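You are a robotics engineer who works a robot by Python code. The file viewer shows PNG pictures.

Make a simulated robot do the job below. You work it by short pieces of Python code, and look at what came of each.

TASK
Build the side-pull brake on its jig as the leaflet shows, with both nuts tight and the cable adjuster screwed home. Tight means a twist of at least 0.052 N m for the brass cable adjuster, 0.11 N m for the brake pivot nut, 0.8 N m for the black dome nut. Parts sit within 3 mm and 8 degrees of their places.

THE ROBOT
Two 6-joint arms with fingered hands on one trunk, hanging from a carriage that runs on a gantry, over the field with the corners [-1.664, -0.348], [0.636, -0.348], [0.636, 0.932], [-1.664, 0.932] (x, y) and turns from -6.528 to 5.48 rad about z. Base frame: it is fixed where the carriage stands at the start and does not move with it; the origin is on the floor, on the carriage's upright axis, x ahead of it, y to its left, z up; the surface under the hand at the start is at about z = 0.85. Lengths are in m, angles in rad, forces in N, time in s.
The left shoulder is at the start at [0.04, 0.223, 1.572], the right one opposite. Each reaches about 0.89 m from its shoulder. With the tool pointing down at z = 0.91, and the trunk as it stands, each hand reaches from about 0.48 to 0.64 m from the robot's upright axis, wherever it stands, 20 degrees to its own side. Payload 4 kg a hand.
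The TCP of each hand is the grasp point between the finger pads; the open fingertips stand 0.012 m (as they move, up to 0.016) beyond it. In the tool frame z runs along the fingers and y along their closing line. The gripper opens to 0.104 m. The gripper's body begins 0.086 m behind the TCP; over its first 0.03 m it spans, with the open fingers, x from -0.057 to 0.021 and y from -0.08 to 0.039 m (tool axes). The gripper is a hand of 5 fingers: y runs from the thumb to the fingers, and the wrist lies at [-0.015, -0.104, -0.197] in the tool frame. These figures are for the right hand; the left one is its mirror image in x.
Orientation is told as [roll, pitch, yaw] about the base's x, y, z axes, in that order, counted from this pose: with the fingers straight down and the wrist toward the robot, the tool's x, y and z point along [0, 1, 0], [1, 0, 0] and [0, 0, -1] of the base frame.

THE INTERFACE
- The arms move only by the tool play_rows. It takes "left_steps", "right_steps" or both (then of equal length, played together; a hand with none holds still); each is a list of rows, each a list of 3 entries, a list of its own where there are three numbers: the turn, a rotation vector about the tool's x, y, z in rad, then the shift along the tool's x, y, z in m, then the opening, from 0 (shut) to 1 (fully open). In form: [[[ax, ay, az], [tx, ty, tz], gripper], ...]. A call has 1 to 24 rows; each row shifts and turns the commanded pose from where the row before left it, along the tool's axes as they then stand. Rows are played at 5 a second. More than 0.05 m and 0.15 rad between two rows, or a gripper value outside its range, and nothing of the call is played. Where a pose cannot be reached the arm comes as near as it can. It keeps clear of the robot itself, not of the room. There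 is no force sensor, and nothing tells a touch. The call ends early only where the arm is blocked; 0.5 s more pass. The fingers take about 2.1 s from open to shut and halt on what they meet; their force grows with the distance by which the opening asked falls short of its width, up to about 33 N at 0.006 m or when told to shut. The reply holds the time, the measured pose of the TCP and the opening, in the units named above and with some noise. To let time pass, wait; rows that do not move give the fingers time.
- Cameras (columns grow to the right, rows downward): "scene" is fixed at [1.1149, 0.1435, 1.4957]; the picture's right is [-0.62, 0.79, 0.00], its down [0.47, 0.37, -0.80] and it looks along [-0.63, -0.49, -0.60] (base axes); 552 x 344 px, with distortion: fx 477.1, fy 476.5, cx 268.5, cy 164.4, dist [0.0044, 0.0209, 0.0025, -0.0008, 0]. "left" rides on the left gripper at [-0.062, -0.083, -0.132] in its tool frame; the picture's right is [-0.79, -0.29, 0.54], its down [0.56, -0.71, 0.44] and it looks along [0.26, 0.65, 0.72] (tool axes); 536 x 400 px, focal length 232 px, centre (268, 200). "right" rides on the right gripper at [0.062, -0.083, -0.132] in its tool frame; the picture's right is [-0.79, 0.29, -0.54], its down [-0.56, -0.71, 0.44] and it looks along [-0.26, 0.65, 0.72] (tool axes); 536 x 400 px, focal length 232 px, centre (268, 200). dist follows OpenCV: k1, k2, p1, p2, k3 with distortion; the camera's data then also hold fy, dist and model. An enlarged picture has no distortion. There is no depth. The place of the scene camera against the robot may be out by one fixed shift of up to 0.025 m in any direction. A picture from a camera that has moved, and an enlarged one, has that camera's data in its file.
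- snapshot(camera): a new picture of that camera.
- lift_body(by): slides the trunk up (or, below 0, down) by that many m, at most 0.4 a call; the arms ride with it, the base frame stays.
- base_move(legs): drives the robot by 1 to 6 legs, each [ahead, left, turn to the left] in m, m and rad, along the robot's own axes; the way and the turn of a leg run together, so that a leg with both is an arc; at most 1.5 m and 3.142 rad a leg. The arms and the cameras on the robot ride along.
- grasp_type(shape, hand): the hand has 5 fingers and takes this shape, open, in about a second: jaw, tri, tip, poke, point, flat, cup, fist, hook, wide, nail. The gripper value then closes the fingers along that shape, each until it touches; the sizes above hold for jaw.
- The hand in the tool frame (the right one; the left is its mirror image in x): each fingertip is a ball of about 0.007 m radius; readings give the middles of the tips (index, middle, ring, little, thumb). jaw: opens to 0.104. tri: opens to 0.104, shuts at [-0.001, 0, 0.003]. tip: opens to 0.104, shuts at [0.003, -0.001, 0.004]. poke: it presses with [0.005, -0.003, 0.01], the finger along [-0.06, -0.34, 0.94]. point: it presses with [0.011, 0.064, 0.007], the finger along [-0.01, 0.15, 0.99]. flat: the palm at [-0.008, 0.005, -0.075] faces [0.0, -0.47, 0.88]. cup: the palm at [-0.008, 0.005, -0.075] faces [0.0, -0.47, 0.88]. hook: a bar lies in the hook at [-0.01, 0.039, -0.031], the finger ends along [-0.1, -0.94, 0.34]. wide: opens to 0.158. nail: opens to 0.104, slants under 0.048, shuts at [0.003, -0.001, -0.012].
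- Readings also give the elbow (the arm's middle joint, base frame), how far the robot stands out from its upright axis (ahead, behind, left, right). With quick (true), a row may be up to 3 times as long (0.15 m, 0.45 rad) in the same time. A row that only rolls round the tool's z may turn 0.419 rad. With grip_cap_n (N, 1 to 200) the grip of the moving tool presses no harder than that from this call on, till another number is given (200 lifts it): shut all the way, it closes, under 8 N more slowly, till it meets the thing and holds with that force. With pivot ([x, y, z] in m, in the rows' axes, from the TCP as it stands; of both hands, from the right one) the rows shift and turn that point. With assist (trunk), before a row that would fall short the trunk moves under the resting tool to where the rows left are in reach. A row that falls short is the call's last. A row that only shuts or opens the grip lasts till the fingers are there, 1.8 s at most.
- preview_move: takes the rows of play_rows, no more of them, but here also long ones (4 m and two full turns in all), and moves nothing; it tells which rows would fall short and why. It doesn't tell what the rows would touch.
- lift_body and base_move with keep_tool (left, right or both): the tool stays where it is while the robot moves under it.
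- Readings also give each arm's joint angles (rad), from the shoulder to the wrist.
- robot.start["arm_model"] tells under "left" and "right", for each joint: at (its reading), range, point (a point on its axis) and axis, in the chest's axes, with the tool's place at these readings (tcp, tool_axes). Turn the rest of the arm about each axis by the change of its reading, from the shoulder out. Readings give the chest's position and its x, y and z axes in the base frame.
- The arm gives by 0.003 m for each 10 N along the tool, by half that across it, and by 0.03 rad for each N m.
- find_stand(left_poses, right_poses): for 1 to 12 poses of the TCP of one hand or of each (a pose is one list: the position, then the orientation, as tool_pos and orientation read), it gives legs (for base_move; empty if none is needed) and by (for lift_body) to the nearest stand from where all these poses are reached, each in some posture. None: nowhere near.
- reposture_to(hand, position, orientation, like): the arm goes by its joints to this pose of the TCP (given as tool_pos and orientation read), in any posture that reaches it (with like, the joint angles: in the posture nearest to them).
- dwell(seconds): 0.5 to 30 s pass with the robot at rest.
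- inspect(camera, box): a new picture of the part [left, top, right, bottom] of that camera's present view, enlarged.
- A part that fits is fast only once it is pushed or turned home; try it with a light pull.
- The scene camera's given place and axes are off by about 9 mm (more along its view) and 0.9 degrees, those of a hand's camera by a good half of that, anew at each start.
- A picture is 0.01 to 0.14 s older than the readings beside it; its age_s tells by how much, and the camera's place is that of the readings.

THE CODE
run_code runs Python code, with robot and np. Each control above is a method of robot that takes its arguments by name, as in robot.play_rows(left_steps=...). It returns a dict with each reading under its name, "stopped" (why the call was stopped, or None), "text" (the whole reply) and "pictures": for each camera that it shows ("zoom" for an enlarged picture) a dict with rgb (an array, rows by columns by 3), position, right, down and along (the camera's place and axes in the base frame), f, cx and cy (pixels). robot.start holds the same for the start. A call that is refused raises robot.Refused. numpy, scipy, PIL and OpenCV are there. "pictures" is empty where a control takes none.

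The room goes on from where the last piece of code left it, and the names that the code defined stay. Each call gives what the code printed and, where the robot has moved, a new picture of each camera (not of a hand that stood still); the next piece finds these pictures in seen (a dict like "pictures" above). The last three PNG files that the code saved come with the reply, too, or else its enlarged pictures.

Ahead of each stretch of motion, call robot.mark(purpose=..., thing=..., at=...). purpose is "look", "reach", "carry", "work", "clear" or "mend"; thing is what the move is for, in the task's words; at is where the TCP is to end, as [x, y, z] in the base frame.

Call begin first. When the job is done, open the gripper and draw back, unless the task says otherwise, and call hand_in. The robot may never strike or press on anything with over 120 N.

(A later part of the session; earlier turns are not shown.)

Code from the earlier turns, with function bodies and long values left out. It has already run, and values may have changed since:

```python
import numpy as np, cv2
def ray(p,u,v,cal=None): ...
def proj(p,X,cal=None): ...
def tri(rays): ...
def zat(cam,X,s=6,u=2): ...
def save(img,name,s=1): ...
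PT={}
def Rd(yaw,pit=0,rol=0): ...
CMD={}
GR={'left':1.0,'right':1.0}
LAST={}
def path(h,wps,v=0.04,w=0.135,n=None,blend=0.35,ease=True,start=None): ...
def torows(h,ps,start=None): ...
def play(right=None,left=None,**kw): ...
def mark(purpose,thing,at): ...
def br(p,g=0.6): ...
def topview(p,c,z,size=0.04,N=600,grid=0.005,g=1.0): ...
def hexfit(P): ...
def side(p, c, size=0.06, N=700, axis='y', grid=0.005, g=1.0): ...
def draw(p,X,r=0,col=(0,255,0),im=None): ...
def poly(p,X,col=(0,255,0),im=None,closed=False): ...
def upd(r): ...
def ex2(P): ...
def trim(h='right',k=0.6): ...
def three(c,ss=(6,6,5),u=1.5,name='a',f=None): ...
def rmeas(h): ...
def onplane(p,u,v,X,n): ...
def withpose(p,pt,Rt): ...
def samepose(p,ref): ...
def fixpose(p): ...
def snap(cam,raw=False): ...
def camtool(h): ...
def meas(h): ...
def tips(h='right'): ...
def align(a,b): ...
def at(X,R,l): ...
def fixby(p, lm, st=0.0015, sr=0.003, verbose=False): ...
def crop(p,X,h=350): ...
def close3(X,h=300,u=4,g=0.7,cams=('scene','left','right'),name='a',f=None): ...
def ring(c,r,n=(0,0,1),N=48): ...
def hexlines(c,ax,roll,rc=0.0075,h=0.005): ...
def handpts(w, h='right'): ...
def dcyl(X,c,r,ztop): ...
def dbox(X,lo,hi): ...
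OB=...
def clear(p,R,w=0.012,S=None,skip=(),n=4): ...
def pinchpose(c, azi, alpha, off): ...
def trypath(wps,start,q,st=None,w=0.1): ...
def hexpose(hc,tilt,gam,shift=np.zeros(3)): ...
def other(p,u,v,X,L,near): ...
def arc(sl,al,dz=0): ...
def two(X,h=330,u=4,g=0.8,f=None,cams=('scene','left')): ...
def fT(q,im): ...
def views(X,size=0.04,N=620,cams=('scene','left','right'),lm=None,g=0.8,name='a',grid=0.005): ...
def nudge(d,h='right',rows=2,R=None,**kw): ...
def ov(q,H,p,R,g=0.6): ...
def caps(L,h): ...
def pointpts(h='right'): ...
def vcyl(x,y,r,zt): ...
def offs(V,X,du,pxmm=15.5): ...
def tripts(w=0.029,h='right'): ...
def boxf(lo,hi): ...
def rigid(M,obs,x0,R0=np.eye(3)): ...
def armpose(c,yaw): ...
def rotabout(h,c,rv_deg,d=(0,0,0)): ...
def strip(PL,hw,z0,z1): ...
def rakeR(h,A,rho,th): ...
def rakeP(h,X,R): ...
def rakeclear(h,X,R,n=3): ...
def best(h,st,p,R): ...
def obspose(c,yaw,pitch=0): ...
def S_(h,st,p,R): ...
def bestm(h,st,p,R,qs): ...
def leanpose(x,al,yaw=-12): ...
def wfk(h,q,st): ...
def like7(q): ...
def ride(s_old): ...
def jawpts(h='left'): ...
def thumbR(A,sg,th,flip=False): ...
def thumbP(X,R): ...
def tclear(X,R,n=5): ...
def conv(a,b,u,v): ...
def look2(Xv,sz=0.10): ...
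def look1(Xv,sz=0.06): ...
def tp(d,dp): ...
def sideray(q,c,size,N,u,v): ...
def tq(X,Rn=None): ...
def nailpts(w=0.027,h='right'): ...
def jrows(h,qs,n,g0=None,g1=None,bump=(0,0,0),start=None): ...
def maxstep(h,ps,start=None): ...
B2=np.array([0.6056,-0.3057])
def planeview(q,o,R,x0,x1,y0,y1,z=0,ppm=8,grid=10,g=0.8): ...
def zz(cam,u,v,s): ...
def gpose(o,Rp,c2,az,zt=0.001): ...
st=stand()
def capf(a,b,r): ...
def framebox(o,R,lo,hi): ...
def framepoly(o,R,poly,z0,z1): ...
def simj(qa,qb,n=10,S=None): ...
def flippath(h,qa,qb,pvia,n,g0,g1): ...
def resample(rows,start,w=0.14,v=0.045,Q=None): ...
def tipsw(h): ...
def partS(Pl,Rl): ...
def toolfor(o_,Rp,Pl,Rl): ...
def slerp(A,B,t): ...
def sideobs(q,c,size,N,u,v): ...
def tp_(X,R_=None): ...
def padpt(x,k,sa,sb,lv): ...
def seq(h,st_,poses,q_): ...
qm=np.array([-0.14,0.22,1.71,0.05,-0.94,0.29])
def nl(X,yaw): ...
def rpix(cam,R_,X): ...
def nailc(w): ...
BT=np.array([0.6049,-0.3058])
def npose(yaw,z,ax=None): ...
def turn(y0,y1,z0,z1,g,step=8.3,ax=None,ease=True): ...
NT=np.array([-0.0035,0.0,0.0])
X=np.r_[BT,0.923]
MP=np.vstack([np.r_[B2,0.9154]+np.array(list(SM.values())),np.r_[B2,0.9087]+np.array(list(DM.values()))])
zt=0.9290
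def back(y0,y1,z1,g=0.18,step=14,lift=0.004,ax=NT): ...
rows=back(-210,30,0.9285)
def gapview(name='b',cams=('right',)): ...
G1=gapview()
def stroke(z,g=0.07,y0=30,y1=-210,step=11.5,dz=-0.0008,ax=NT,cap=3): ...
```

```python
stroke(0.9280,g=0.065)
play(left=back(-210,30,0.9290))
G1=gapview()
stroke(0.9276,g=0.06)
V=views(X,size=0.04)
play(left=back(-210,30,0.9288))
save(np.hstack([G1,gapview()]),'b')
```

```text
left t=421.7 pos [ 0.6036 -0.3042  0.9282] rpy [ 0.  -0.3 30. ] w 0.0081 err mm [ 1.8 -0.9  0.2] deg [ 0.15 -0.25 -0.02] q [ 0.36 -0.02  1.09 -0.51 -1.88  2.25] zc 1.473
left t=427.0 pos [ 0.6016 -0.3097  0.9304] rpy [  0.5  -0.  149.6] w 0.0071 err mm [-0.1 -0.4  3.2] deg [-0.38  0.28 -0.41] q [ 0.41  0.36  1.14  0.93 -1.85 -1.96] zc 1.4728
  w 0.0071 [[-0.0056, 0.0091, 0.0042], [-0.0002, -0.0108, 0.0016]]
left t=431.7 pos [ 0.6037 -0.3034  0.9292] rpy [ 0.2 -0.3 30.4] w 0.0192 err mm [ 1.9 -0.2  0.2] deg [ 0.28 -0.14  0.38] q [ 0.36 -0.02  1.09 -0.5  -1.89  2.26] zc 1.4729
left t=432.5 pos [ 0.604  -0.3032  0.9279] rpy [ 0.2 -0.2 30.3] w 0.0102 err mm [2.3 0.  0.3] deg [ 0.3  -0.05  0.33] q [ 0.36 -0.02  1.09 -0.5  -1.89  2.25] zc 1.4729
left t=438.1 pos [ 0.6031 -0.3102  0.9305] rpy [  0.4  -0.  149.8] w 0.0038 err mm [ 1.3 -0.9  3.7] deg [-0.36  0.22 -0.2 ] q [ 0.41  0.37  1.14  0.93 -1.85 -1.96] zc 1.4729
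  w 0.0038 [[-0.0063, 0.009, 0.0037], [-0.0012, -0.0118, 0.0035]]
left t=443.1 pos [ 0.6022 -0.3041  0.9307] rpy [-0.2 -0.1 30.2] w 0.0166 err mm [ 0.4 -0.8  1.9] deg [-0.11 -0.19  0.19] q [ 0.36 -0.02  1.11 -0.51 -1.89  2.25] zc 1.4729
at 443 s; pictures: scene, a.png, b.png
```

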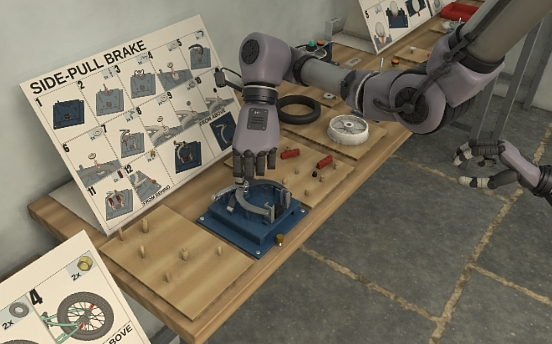

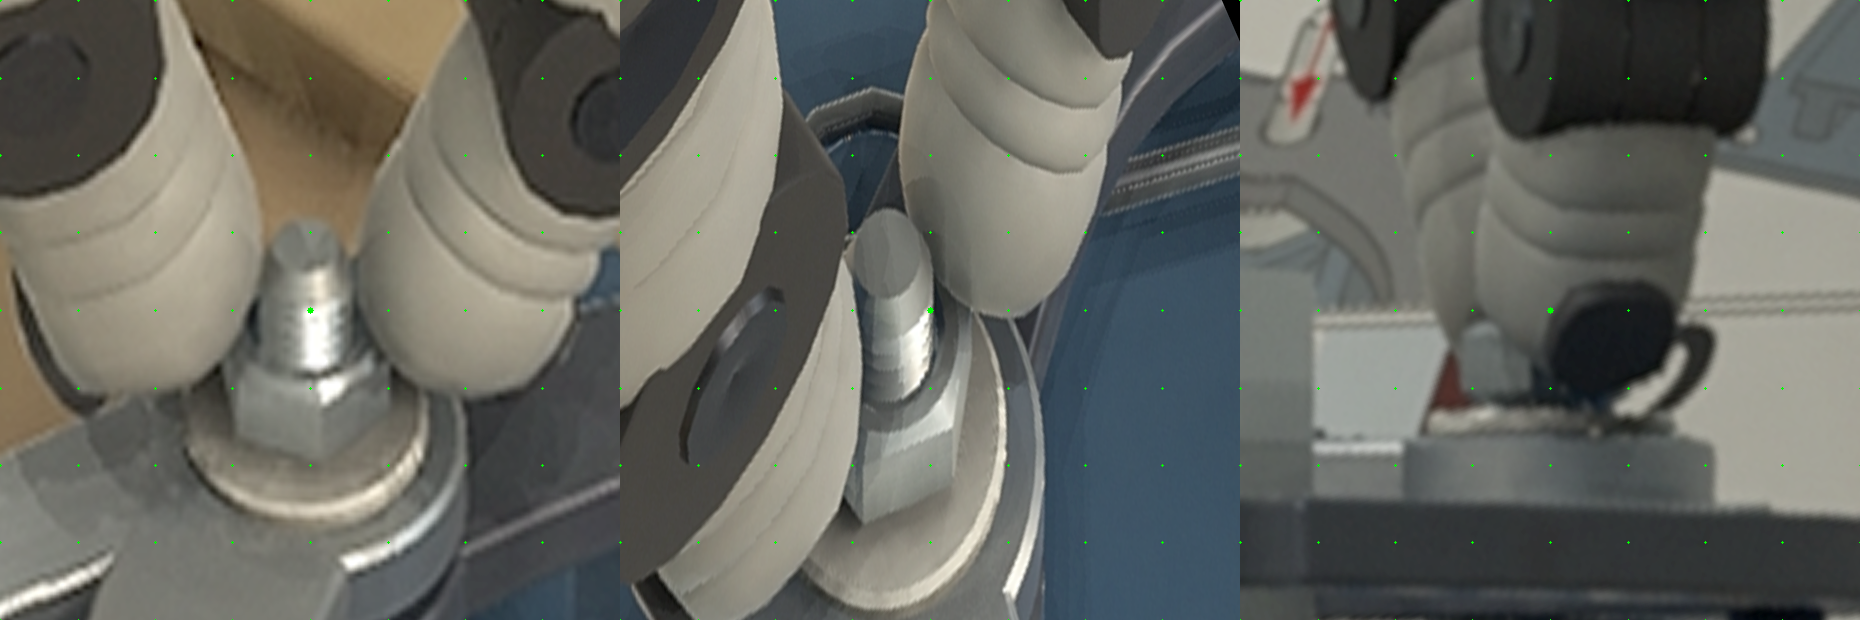

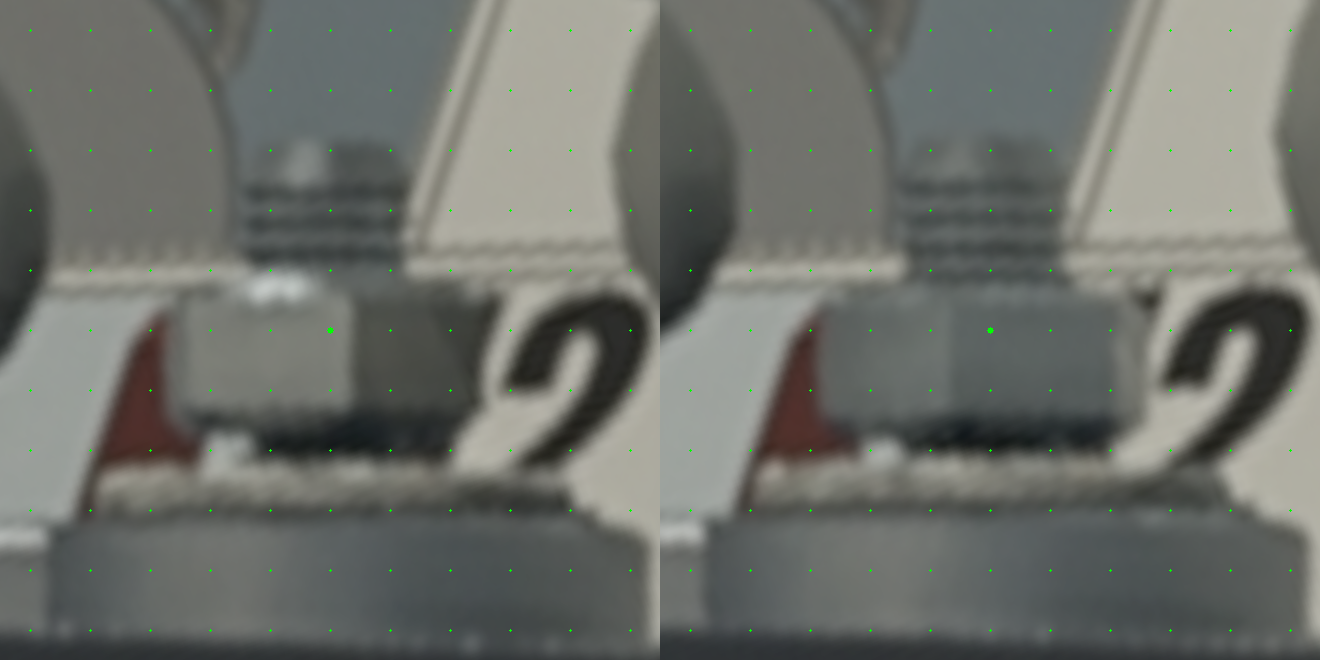

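```python
def handview():
    q_=zat('left',np.r_[BT,0.921],6,2); return side(q_,np.r_[BT,0.921],0.03,450,'v',grid=0,g=0.8)
z=0.9262
play(left=[(*npose(30,z,NT),0.18)]+[(*npose(30,z,NT),0.075)]*2,grip_cap_n=3)
ims=[handview()]; ims2=[cv2.resize(gapview(),(450,450))]
for y0,y1 in ((30,0),(0,-45),(-45,-120)):
    play(left=turn(y0,y1,z,z,0.075,step=11.5,ax=NT)); ims.append(handview()); ims2.append(cv2.resize(gapview(),(450,450)))
save(np.vstack([np.hstack(ims),np.hstack(ims2)]),'a'); print(LAST['left_width'])
```

```text
left t=444.3 pos [ 0.6018 -0.3031  0.9272] rpy [-0.2 -0.1 30.1] w 0.0127 err mm [0.  0.1 1. ] deg [-0.12 -0.15  0.05] q [ 0.36 -0.02  1.1  -0.51 -1.88  2.26] zc 1.4729
left t=445.4 pos [ 0.6055 -0.3027  0.93  ] rpy [ 0.3 -0.3 -0.1] w 0.0109 err mm [2.  0.1 3.8] deg [ 0.26 -0.26 -0.06] q [ 0.19 -0.04  1.31 -0.68 -1.64  1.78] zc 1.473
left t=447.1 pos [ 0.6074 -0.3038  0.93  ] rpy [  0.1  -0.3 -45.2] w 0.0098 err mm [1.4 0.  3.8] deg [-0.16 -0.24 -0.22] q [-0.04  0.02  1.59 -0.55 -1.22  1.09] zc 1.473
left t=449.2 pos [ 0.6059 -0.3057  0.9269] rpy [   0.2    0.2 -119.8] w 0.0098 err mm [-0.6  2.4  0.7] deg [ 0.1  -0.3   0.18] q [-0.12  0.4   1.74  0.57 -0.98 -0.31] zc 1.4729
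0.0098
at 449 s; pictures: scene, left, a.png
```

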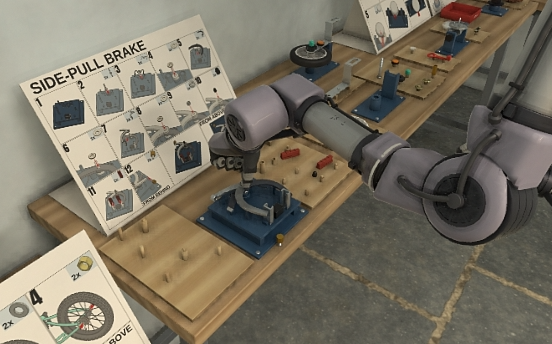

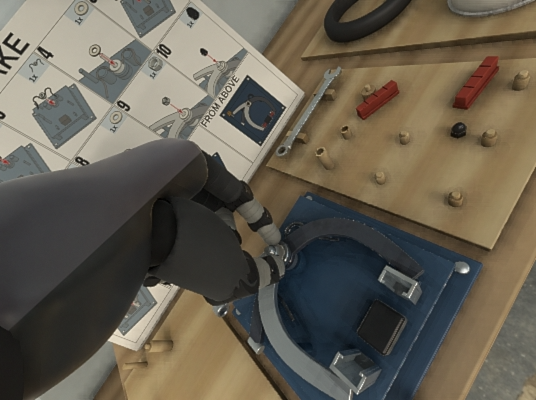

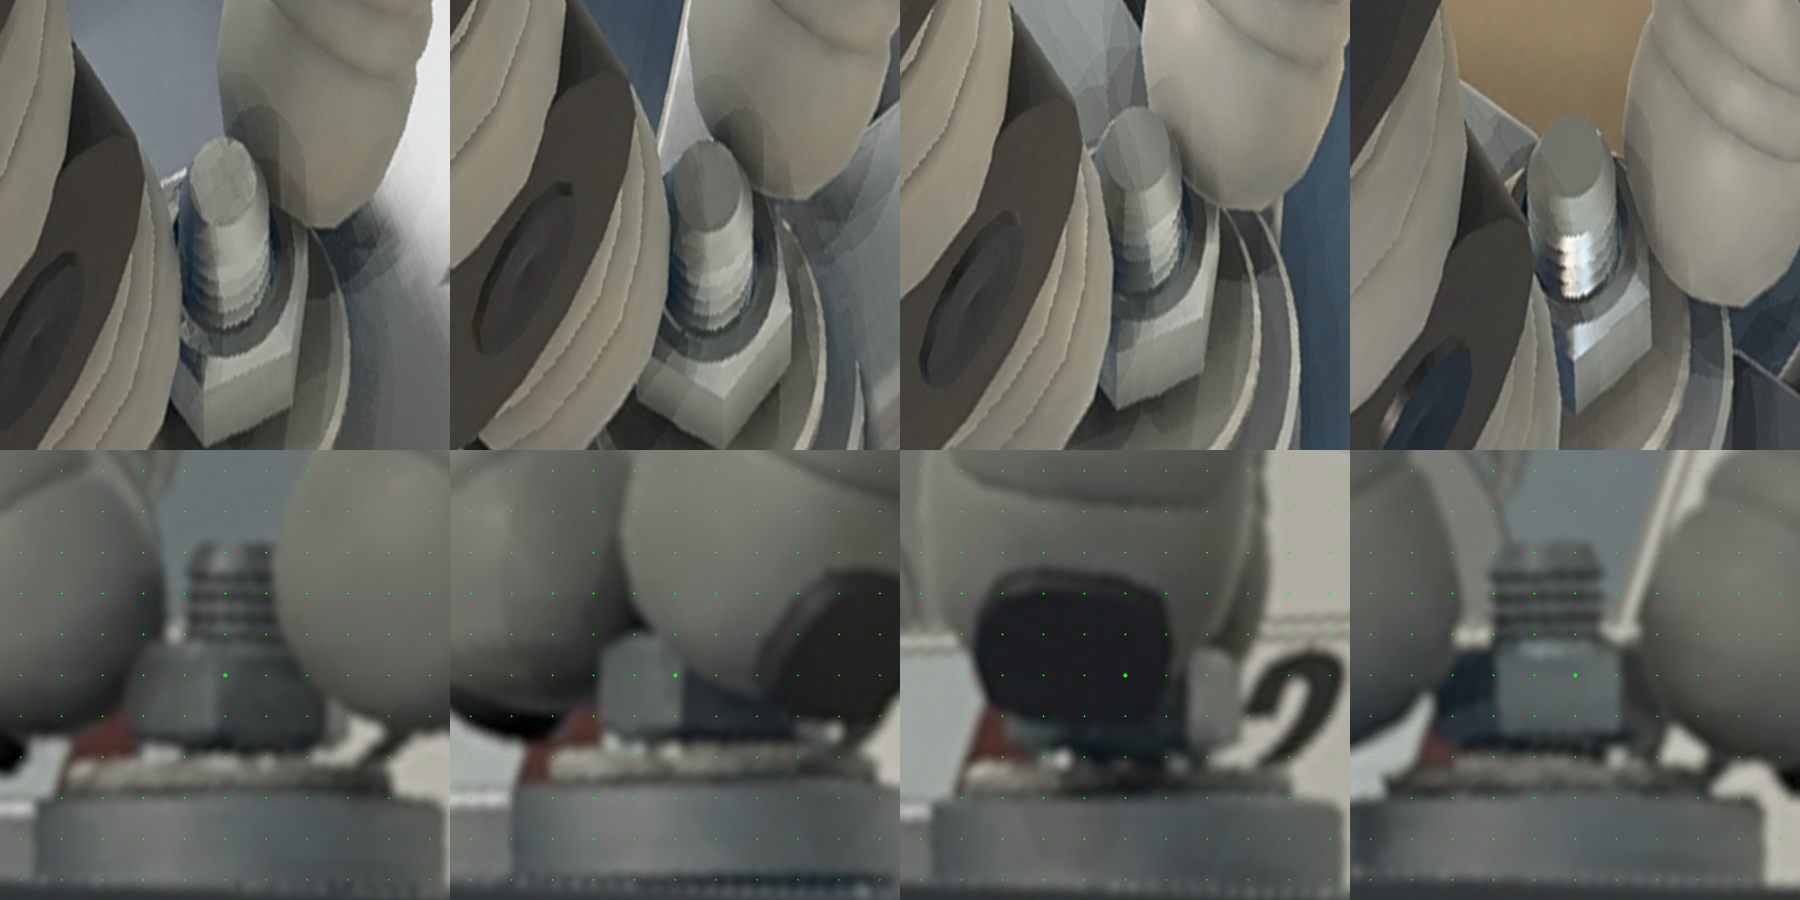

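```python
mark('clear','brake pivot nut',npose(-120,0.946,NT)[0])
play(left=[(*npose(-120,0.9285,NT),0.18),(*npose(-120,0.935,NT),0.2),(*npose(-120,0.946,NT),0.2)])
Xh=np.r_[B2+[0.0,0.04],0.905]
A_=zat('scene',Xh,5,2); B_=zat('left',Xh,2,2)
save(draw(A_,MP),'a'); save(gapview(cams=('scene','right')),'b'); save(br(B_,0.8),'c')
```

```text
left t=450.3 pos [ 0.6052 -0.305   0.9456] rpy [   0.2    0.2 -119.7] w 0.0218 err mm [-1.3  3.  -0.4] deg [ 0.11 -0.3   0.25] q [-0.13  0.42  1.8   0.57 -1.02 -0.27] zc 1.4729
at 450 s; pictures: scene, left, a.png, b.png, c.png
```

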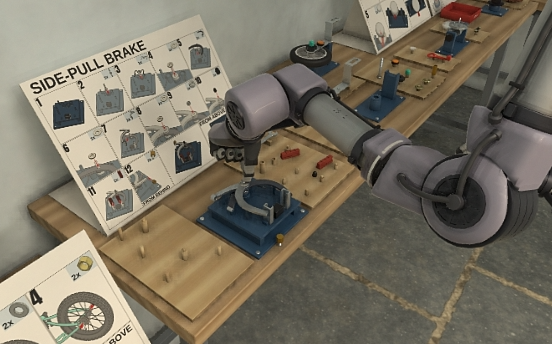

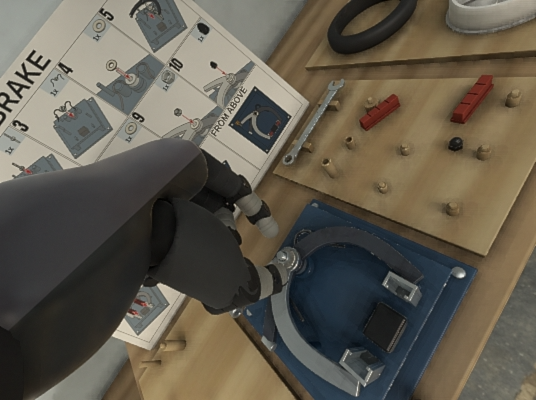

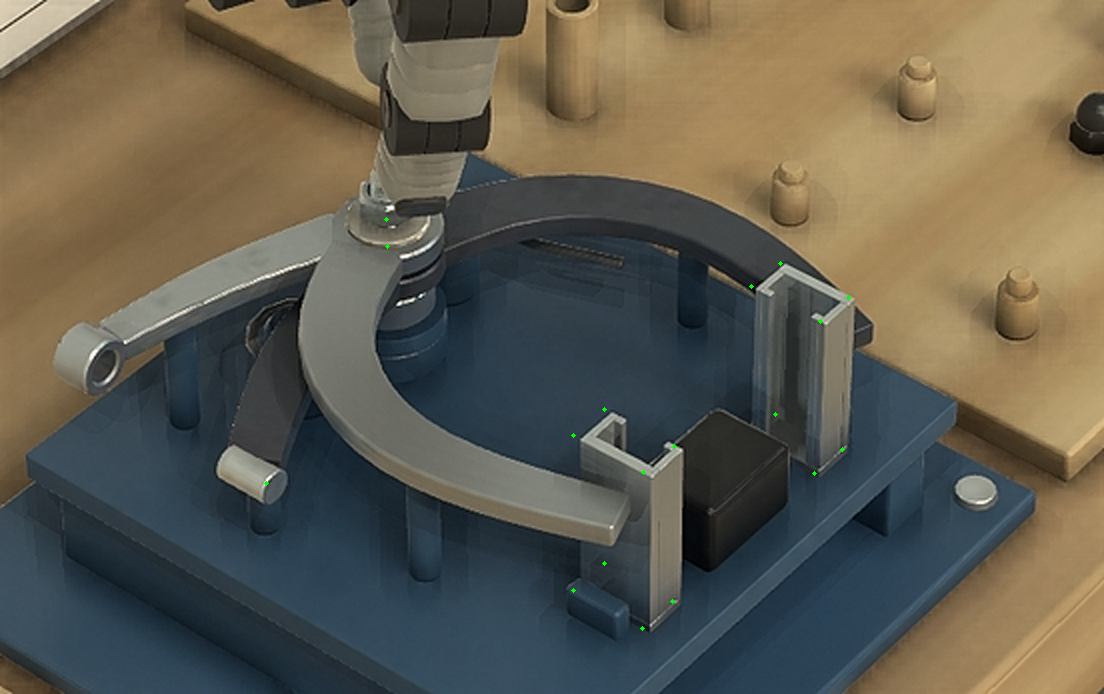

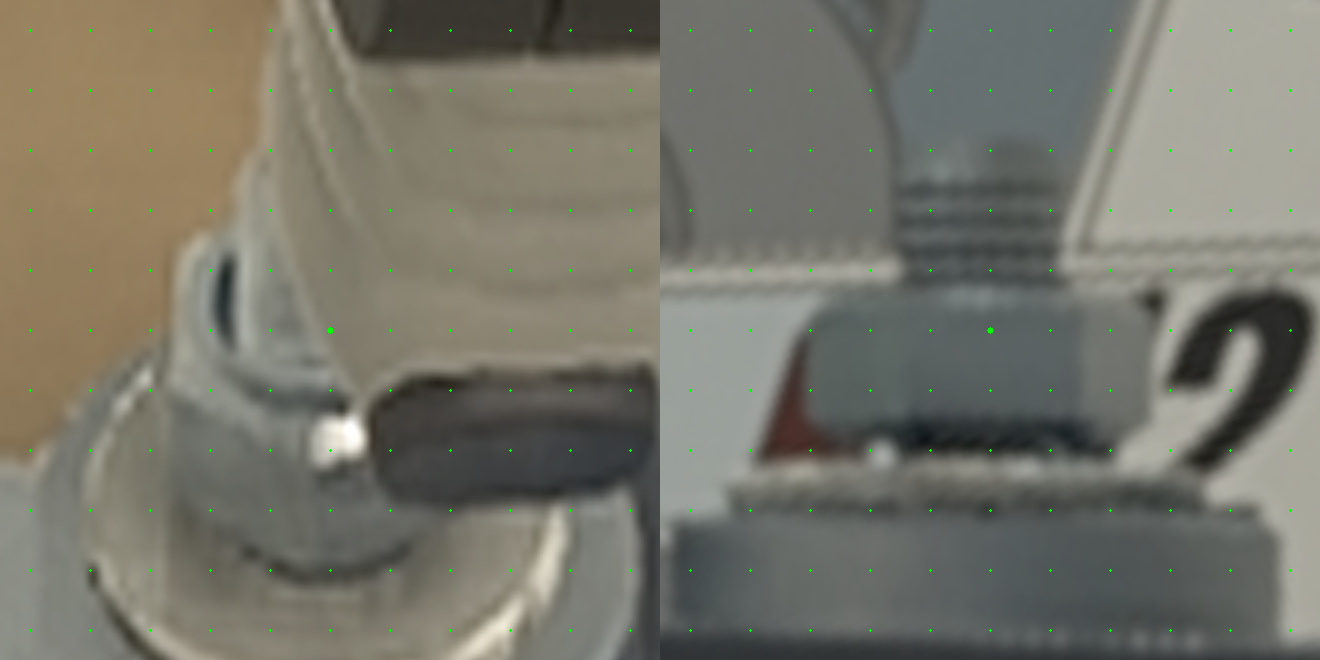

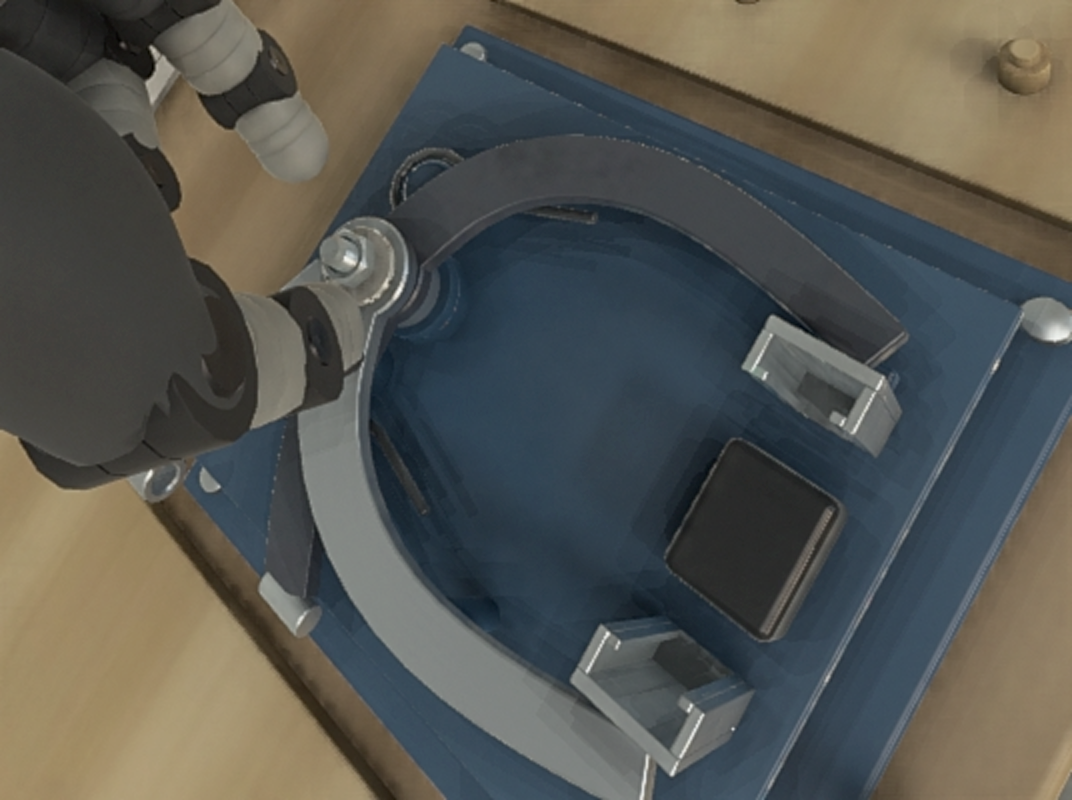

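```python
SPc=np.array([0.44,-0.406,0.875])
A_=zat('scene',SPc,6,2); B_=zat('left',SPc,4,2); C_=zat('right',SPc,5,2)
save(br(A_,0.8),'a'); save(br(B_,0.8),'b'); save(br(C_,0.8),'c')
print(proj(B_,np.array([PT[k] for k in ('tube','disc','ring','peg5')])))
```

```text
[[ 805.5282  576.1804]
 [ 975.2413  244.9113]
 [ 317.7954  732.0054]
 [1255.0815  617.1106]]
at 450 s; pictures: a.png, b.png, c.png
```

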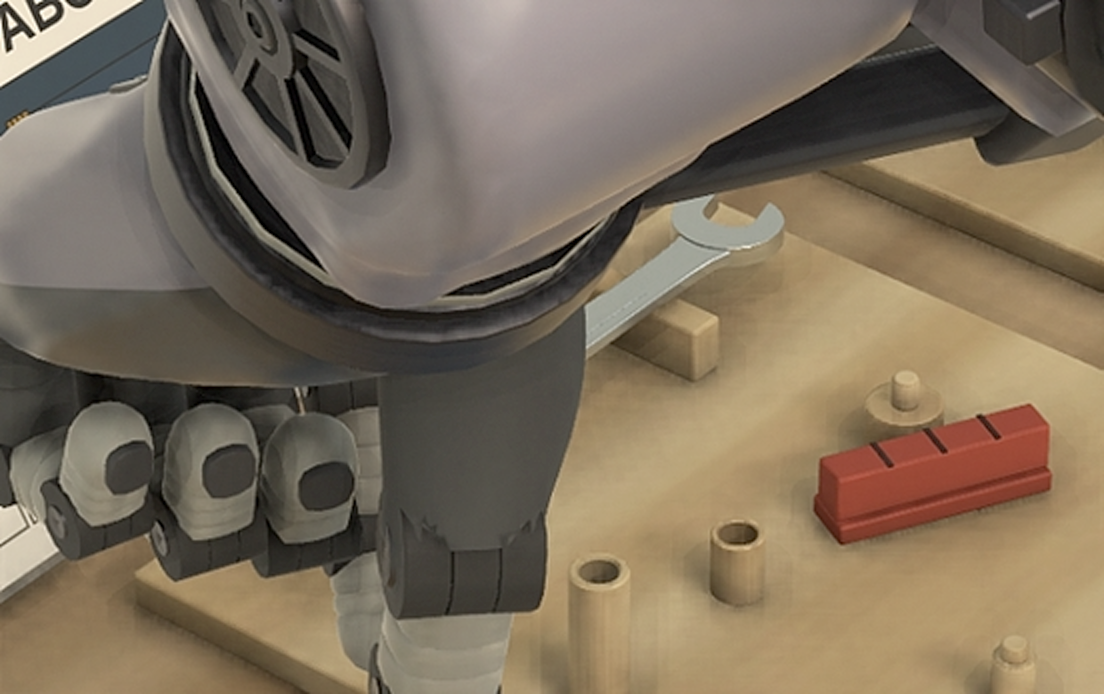

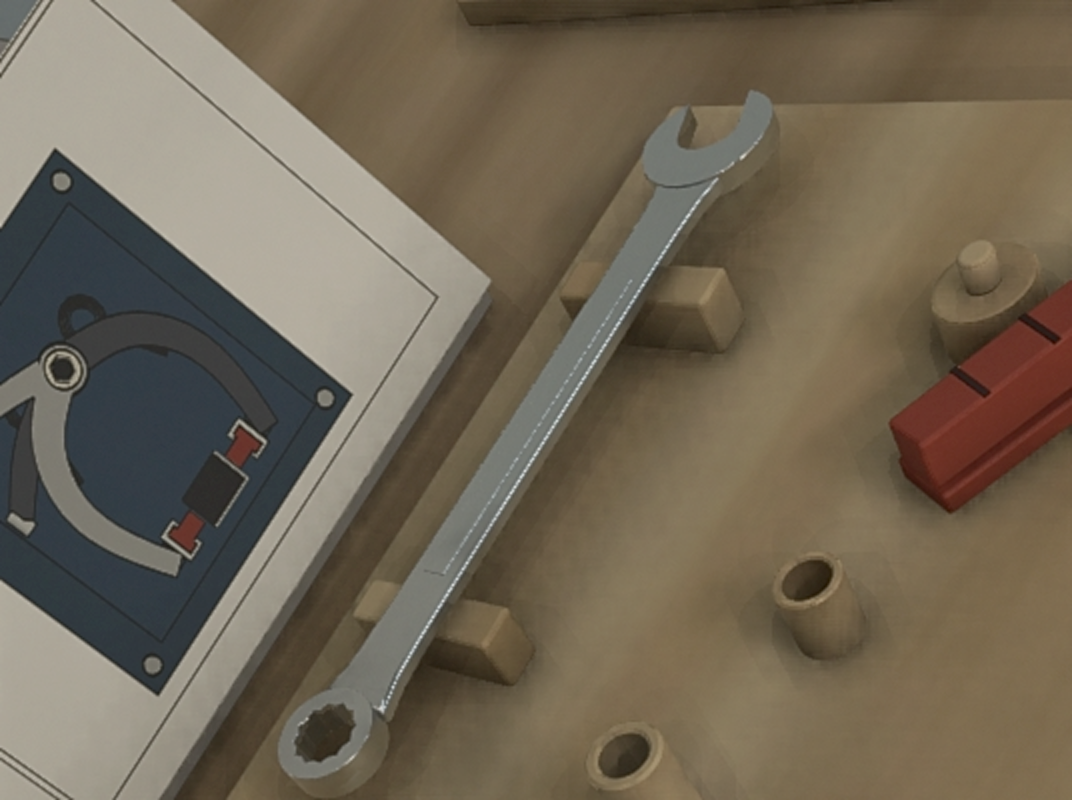

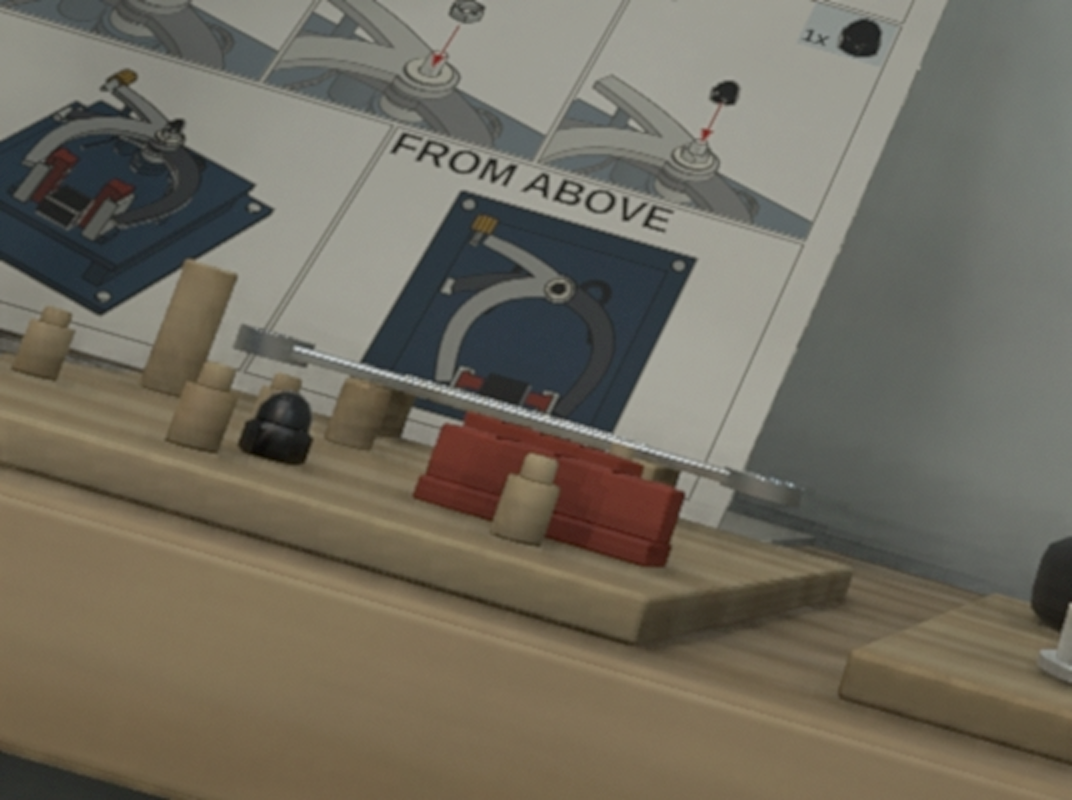

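```python
Bf=fixby(B_,[(808,578,'tube'),(978,251,'disc'),(325,731,'ring')],verbose=True)
print(tri([ray(A_,775,206),ray(Bf,757,92)]))
save(planeview(Bf,np.array([0.5056,-0.4063,0.8756]),np.eye(3),-150,20,-25,25,ppm=9,grid=10),'a')
q6=zat('right',np.array([0.48,-0.406,0.873]),6,3)
save(side(q6,np.array([0.485,-0.406,0.870]),0.07,980,'y',g=0.8)[250:750],'b')
qr_=zat('left',PT['ring'],6,3); qr_=dict(qr_); 
for k in ('position','right','down','along'): qr_[k]=Bf[k]
qr_.pop('_M',None)
save(topview(qr_,PT['ring'],0.8756,0.025,700,g=0.6),'c')
```

```text
fix [-0.0002  0.001   0.0013  0.001   0.0009  0.0018] [ 0.1  0.  -0.  -0.2 -0.2  0.2]
(array([ 0.3794, -0.3999,  0.8783]), array([0., 0.]))
at 450 s; pictures: a.png, b.png, c.png
```

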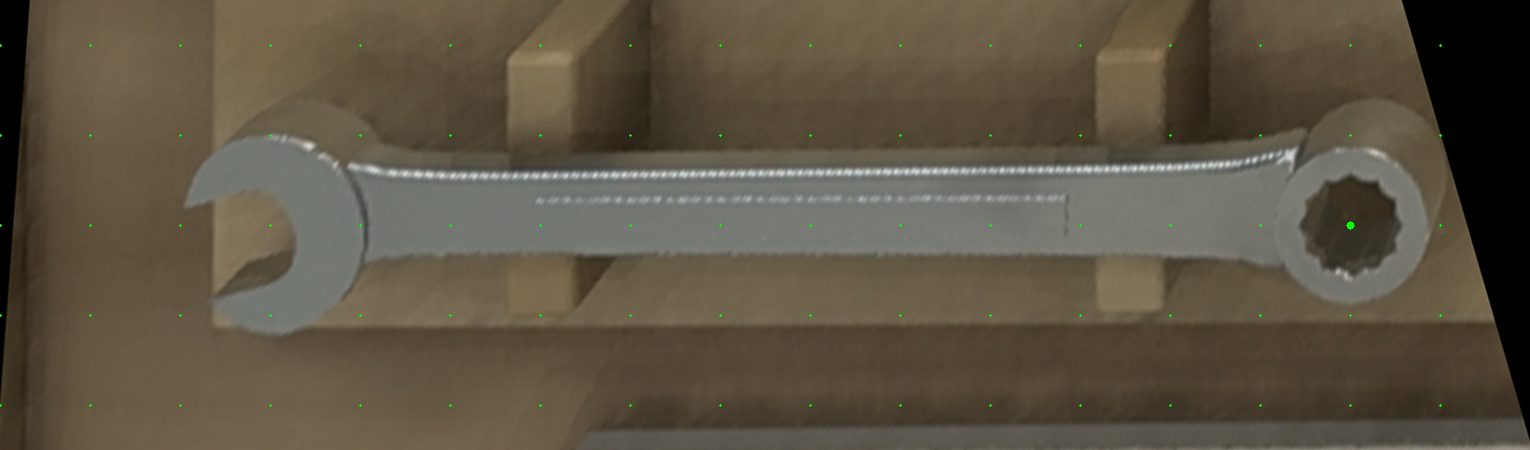

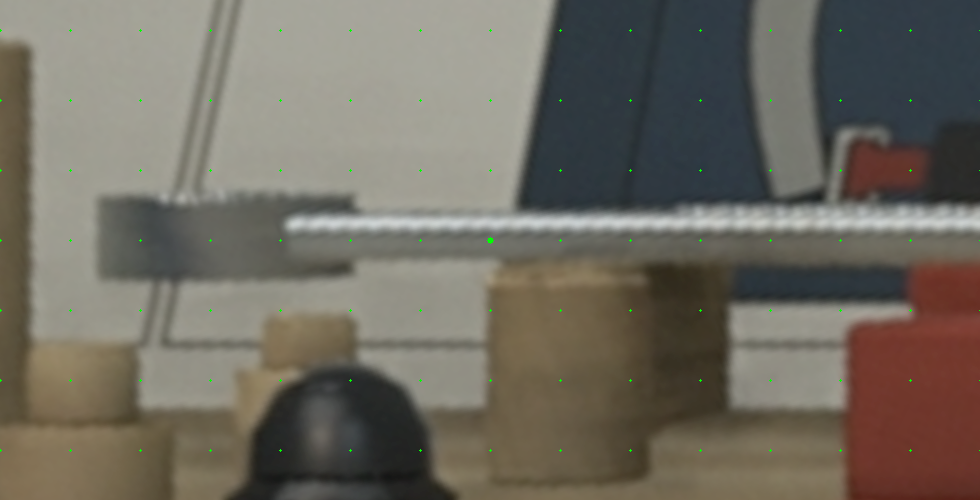

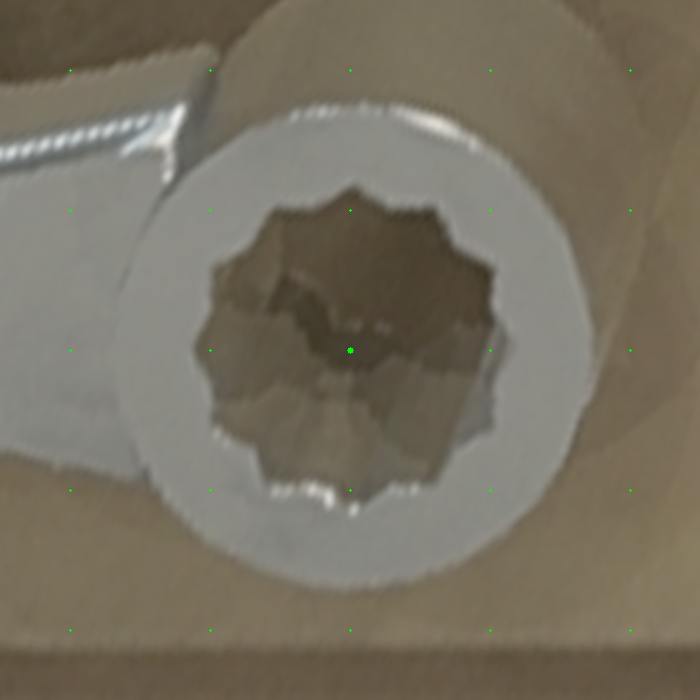

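```python
PT['ring']=np.array([0.5035,-0.4083,0.8731])
Bf=fixby(B_,[(808,578,'tube'),(978,251,'disc'),(325,731,'ring')],verbose=True)
print(tri([ray(A_,775,206),ray(Bf,757,92)]))
save(planeview(Bf,PT['ring'],np.eye(3),-150,20,-25,25,z=-1.1,ppm=9,grid=10),'a')
RS0=PT['ring']-[0,0,0.0029]   # ring centre at mid-thickness
OB['blk1']=boxf((0.4755,-0.422,0.85),(0.4835,-0.392,0.8685)); OB['blk2']=boxf((0.4095,-0.422,0.85),(0.4175,-0.392,0.8685))
OB['tube1']=vcyl(0.461,-0.3455,0.005,0.872); OB['tube2']=vcyl(0.5008,-0.346,0.005,0.888); OB['discpeg']=vcyl(0.406,-0.3488,0.008,0.875)
OB.pop('nut',None)
RG=Rd(-90); pg=np.array([RS0[0]-0.067,RS0[1],RS0[2]+0.0035])
print(clear(pg,RG,S=tripts(0.022,'left'),n=5),seq('left',st,[(pg,RG)],qm))
for az in (220,190,150):
    R_=Rd(az-270); p_=np.r_[BT+0.067*np.array([np.cos(np.radians(az)),np.sin(np.radians(az))]),0.923]
    print(az,seq('left',st,[(p_,R_)],qm),clear(p_,R_,S=tripts(0.008,'left'),n=2))
wps=[(np.array([0.55,-0.335,0.95]),Rd(-110),0.7),(pg+[0.02,0.012,0.05],Rd(-93),0.25),(pg+[0,0,0.014],RG,0.22)]
ps=path('left',wps,v=0.02)
r=robot.preview_move(left_steps=torows('left',ps+[(pg+[-0.003,-0.003,-0.002],RG,0.22)])); print(len(ps),r['text'][:300])
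```

```text
fix [-0.0003  0.0013  0.0001 -0.     -0.0003  0.0003] [-0.   0.3 -0.1 -0.2  0.1 -0.1]
(array([ 0.3784, -0.4006,  0.8773]), array([0.0002, 0.0002]))
[(5.6, 'boards', 0), (5.8, 'blk2', 0), (12.9, 'table', 0), (22.5, 'blk1', 13), (24.5, 'leaflet', 16)] [(np.float64(0.03173154108669465), array([ 0.2943, -0.1433,  1.0429, -0.3874, -0.7298,  0.4063]))]
220 [(np.float64(0.10044072227688029), array([ 0.1063, -0.0746,  1.4104, -0.6228, -1.1464,  1.0455]))] [(30.0, 'plate', 26), (33.6, 'rails', 26)]
190 [(np.float64(0.1434235798989768), array([-0.0504, -0.0316,  1.6433, -0.2953, -0.9969,  0.4479]))] [(27.3, 'darkarm', 26), (28.5, 'postR', 13)]
150 [(np.float64(0.37704026817419456), array([-0.1782,  0.202 ,  1.8392,  0.3873, -1.0352, -0.3142]))] [(4.4, 'darkarm', 26), (11.2, 'pinD', 26)]
13 every row is in reach
left fingertips at the last pose, as now bent (base frame): [[0.427, -0.428, 0.869], [0.444, -0.407, 0.92], [0.46, -0.404, 0.928], [0.476, -0.402, 0.935], [0.434, -0.393, 0.87]]
at 450 s; pictures: scene, a.png
```

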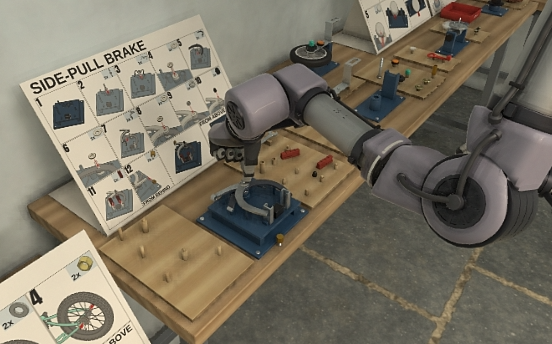

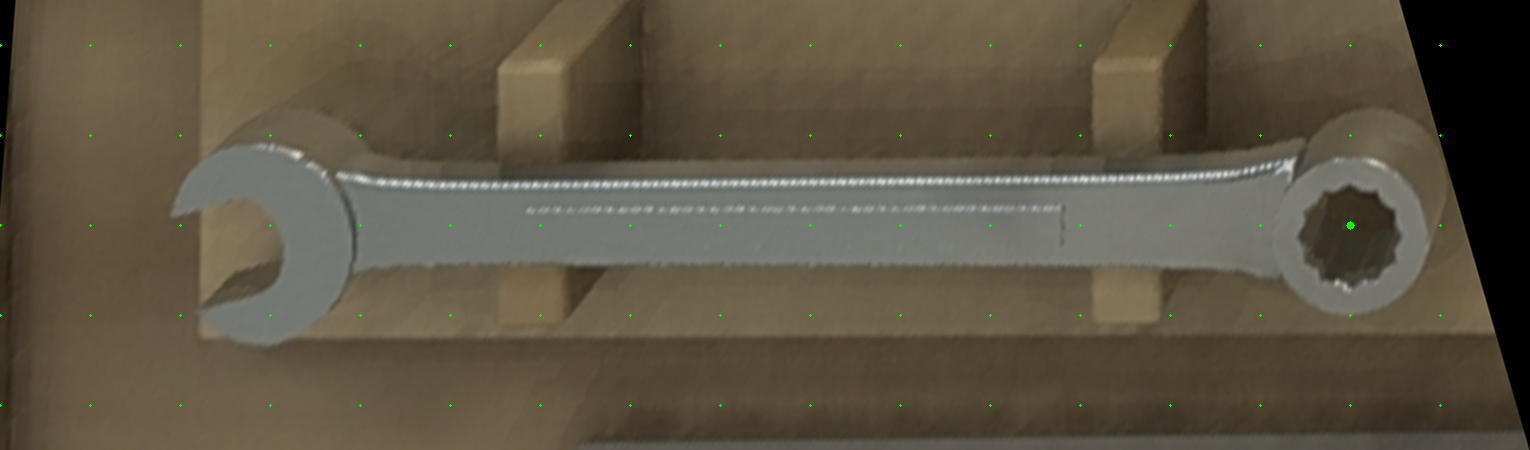

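```python
mark('reach','spanner',pg)
upd(robot.grasp_type(shape='tri',hand='left')); GR['left']=1.0
ps=path('left',wps,v=0.02)
print([clear(p_,R_,S=tripts(max(g_,1-0.09*i)*0.104,'left'),n=1)[0][:2] for i,(p_,R_,g_) in enumerate(ps)])
play(left=ps,grip_cap_n=12)
G0=pg-[0,0,0.0035]
A_=zat('scene',G0,6,2); B_=zat('left',G0,3,2); C_=zat('right',G0,6,2)
T_=tipsw('left')[[0,1,4]]; print(T_)
save(draw(A_,T_,0.007),'a'); save(draw(B_,T_,0.007),'b'); save(side(C_,G0,0.07,980,'y',g=0.8),'c')
```

```text
[(24.7, 'holderL'), (29.3, 'bolt'), (27.4, 'bolt'), (29.1, 'darkarm'), (36.0, 'darkarm'), (49.9, 'tube2'), (38.1, 'tube2'), (33.9, 'tube2'), (38.8, 'tube2'), (41.3, 'blk1'), (30.9, 'blk1'), (18.0, 'blk2'), (13.0, 'blk2')]
left t=454.5 pos [ 0.4374 -0.4064  0.8886] rpy [  0.2   0.2 -89.9] w 0.0236 err mm [0.9 1.9 0.9] deg [ 0.17 -0.2   0.06] q [ 0.28 -0.14  1.12 -0.37 -0.79  0.37] zc 1.4729
[[ 0.43   -0.4228  0.8837]
 [ 0.4471 -0.4244  0.8851]
 [ 0.4365 -0.3901  0.8868]]
at 454 s; pictures: scene, left, a.png, b.png, c.png
```

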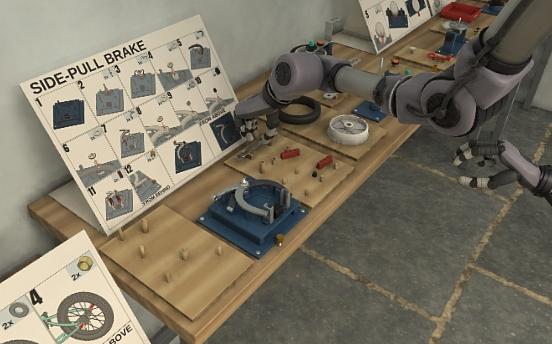

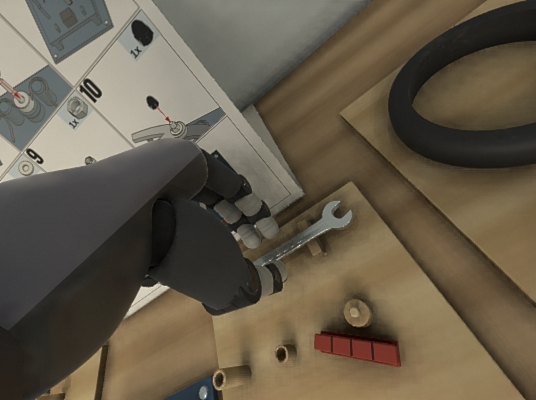

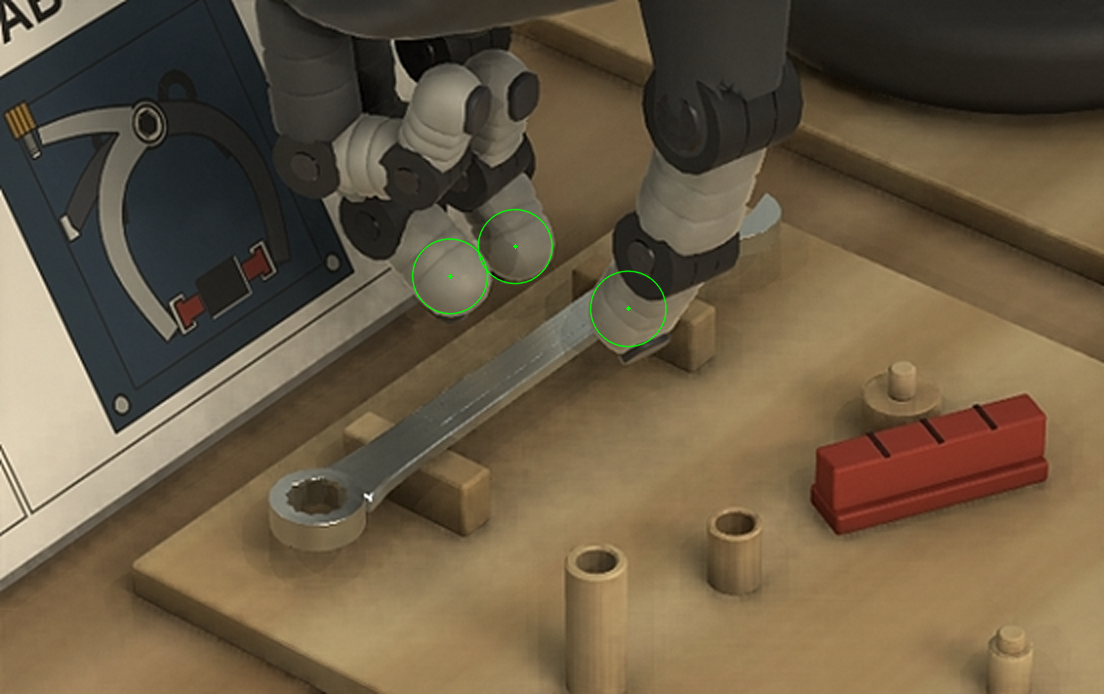

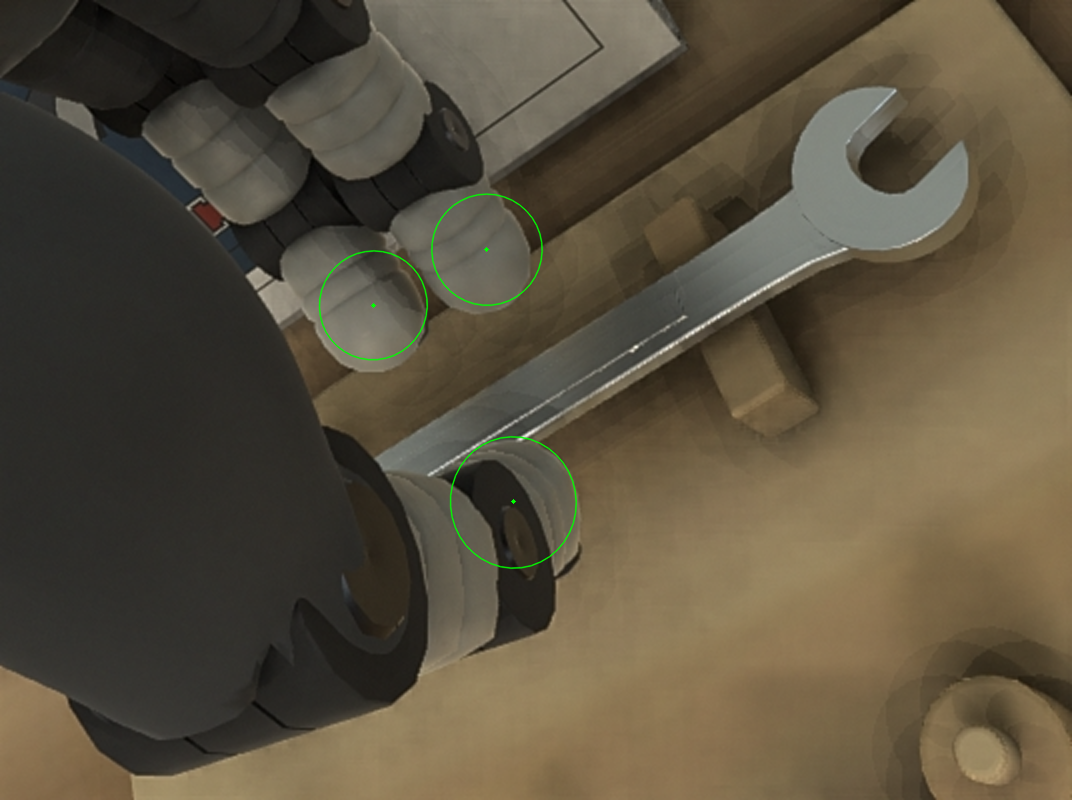

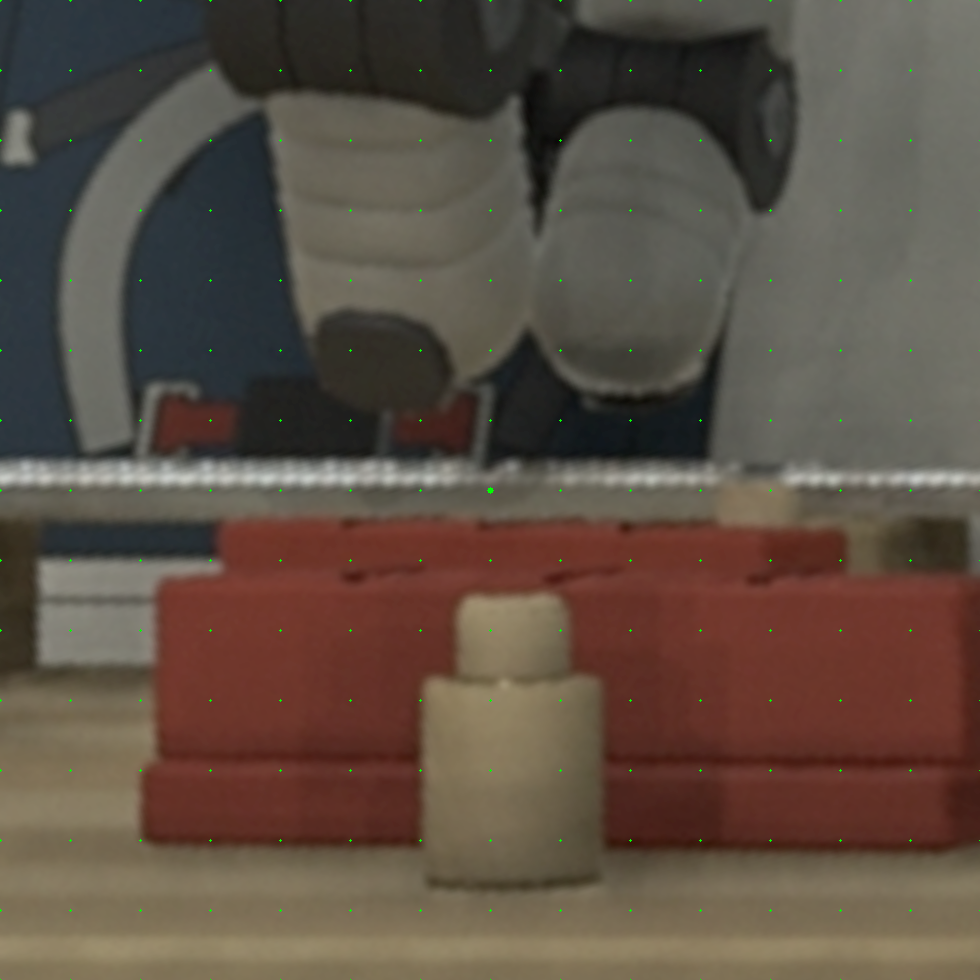

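```python
pc,Rc_=CMD['left']
c0=tipsw('left')[[0,1,4]].mean(0)
rows=[]
for t in (0.35,0.75,1.0):
    p_,R_=rotabout('left',pc+[0,0,-0.0035],[-3*t,0,0],(0,0.3*t,-14.2*t)); rows.append((p_,R_,0.2))
play(left=rows)
A_=zat('scene',G0,6,2); C_=zat('right',G0,6,2)
T_=tipsw('left')[[0,1,4]]; print(T_)
save(draw(A_,T_,0.007),'a'); save(side(C_,G0,0.05,900,'y',g=0.8),'c')
```

```text
left t=455.4 pos [ 0.4353 -0.4075  0.8741] rpy [  0.1  -2.7 -90. ] w 0.0215 err mm [-1.2  0.3  0.6] deg [ 0.28 -0.07  0.03] q [ 0.26 -0.14  1.06 -0.43 -0.67  0.44] zc 1.4729
[[ 0.4278 -0.4241  0.8701]
 [ 0.4451 -0.4249  0.8711]
 [ 0.4346 -0.3902  0.8707]]
at 455 s; pictures: scene, left, a.png, c.png
```

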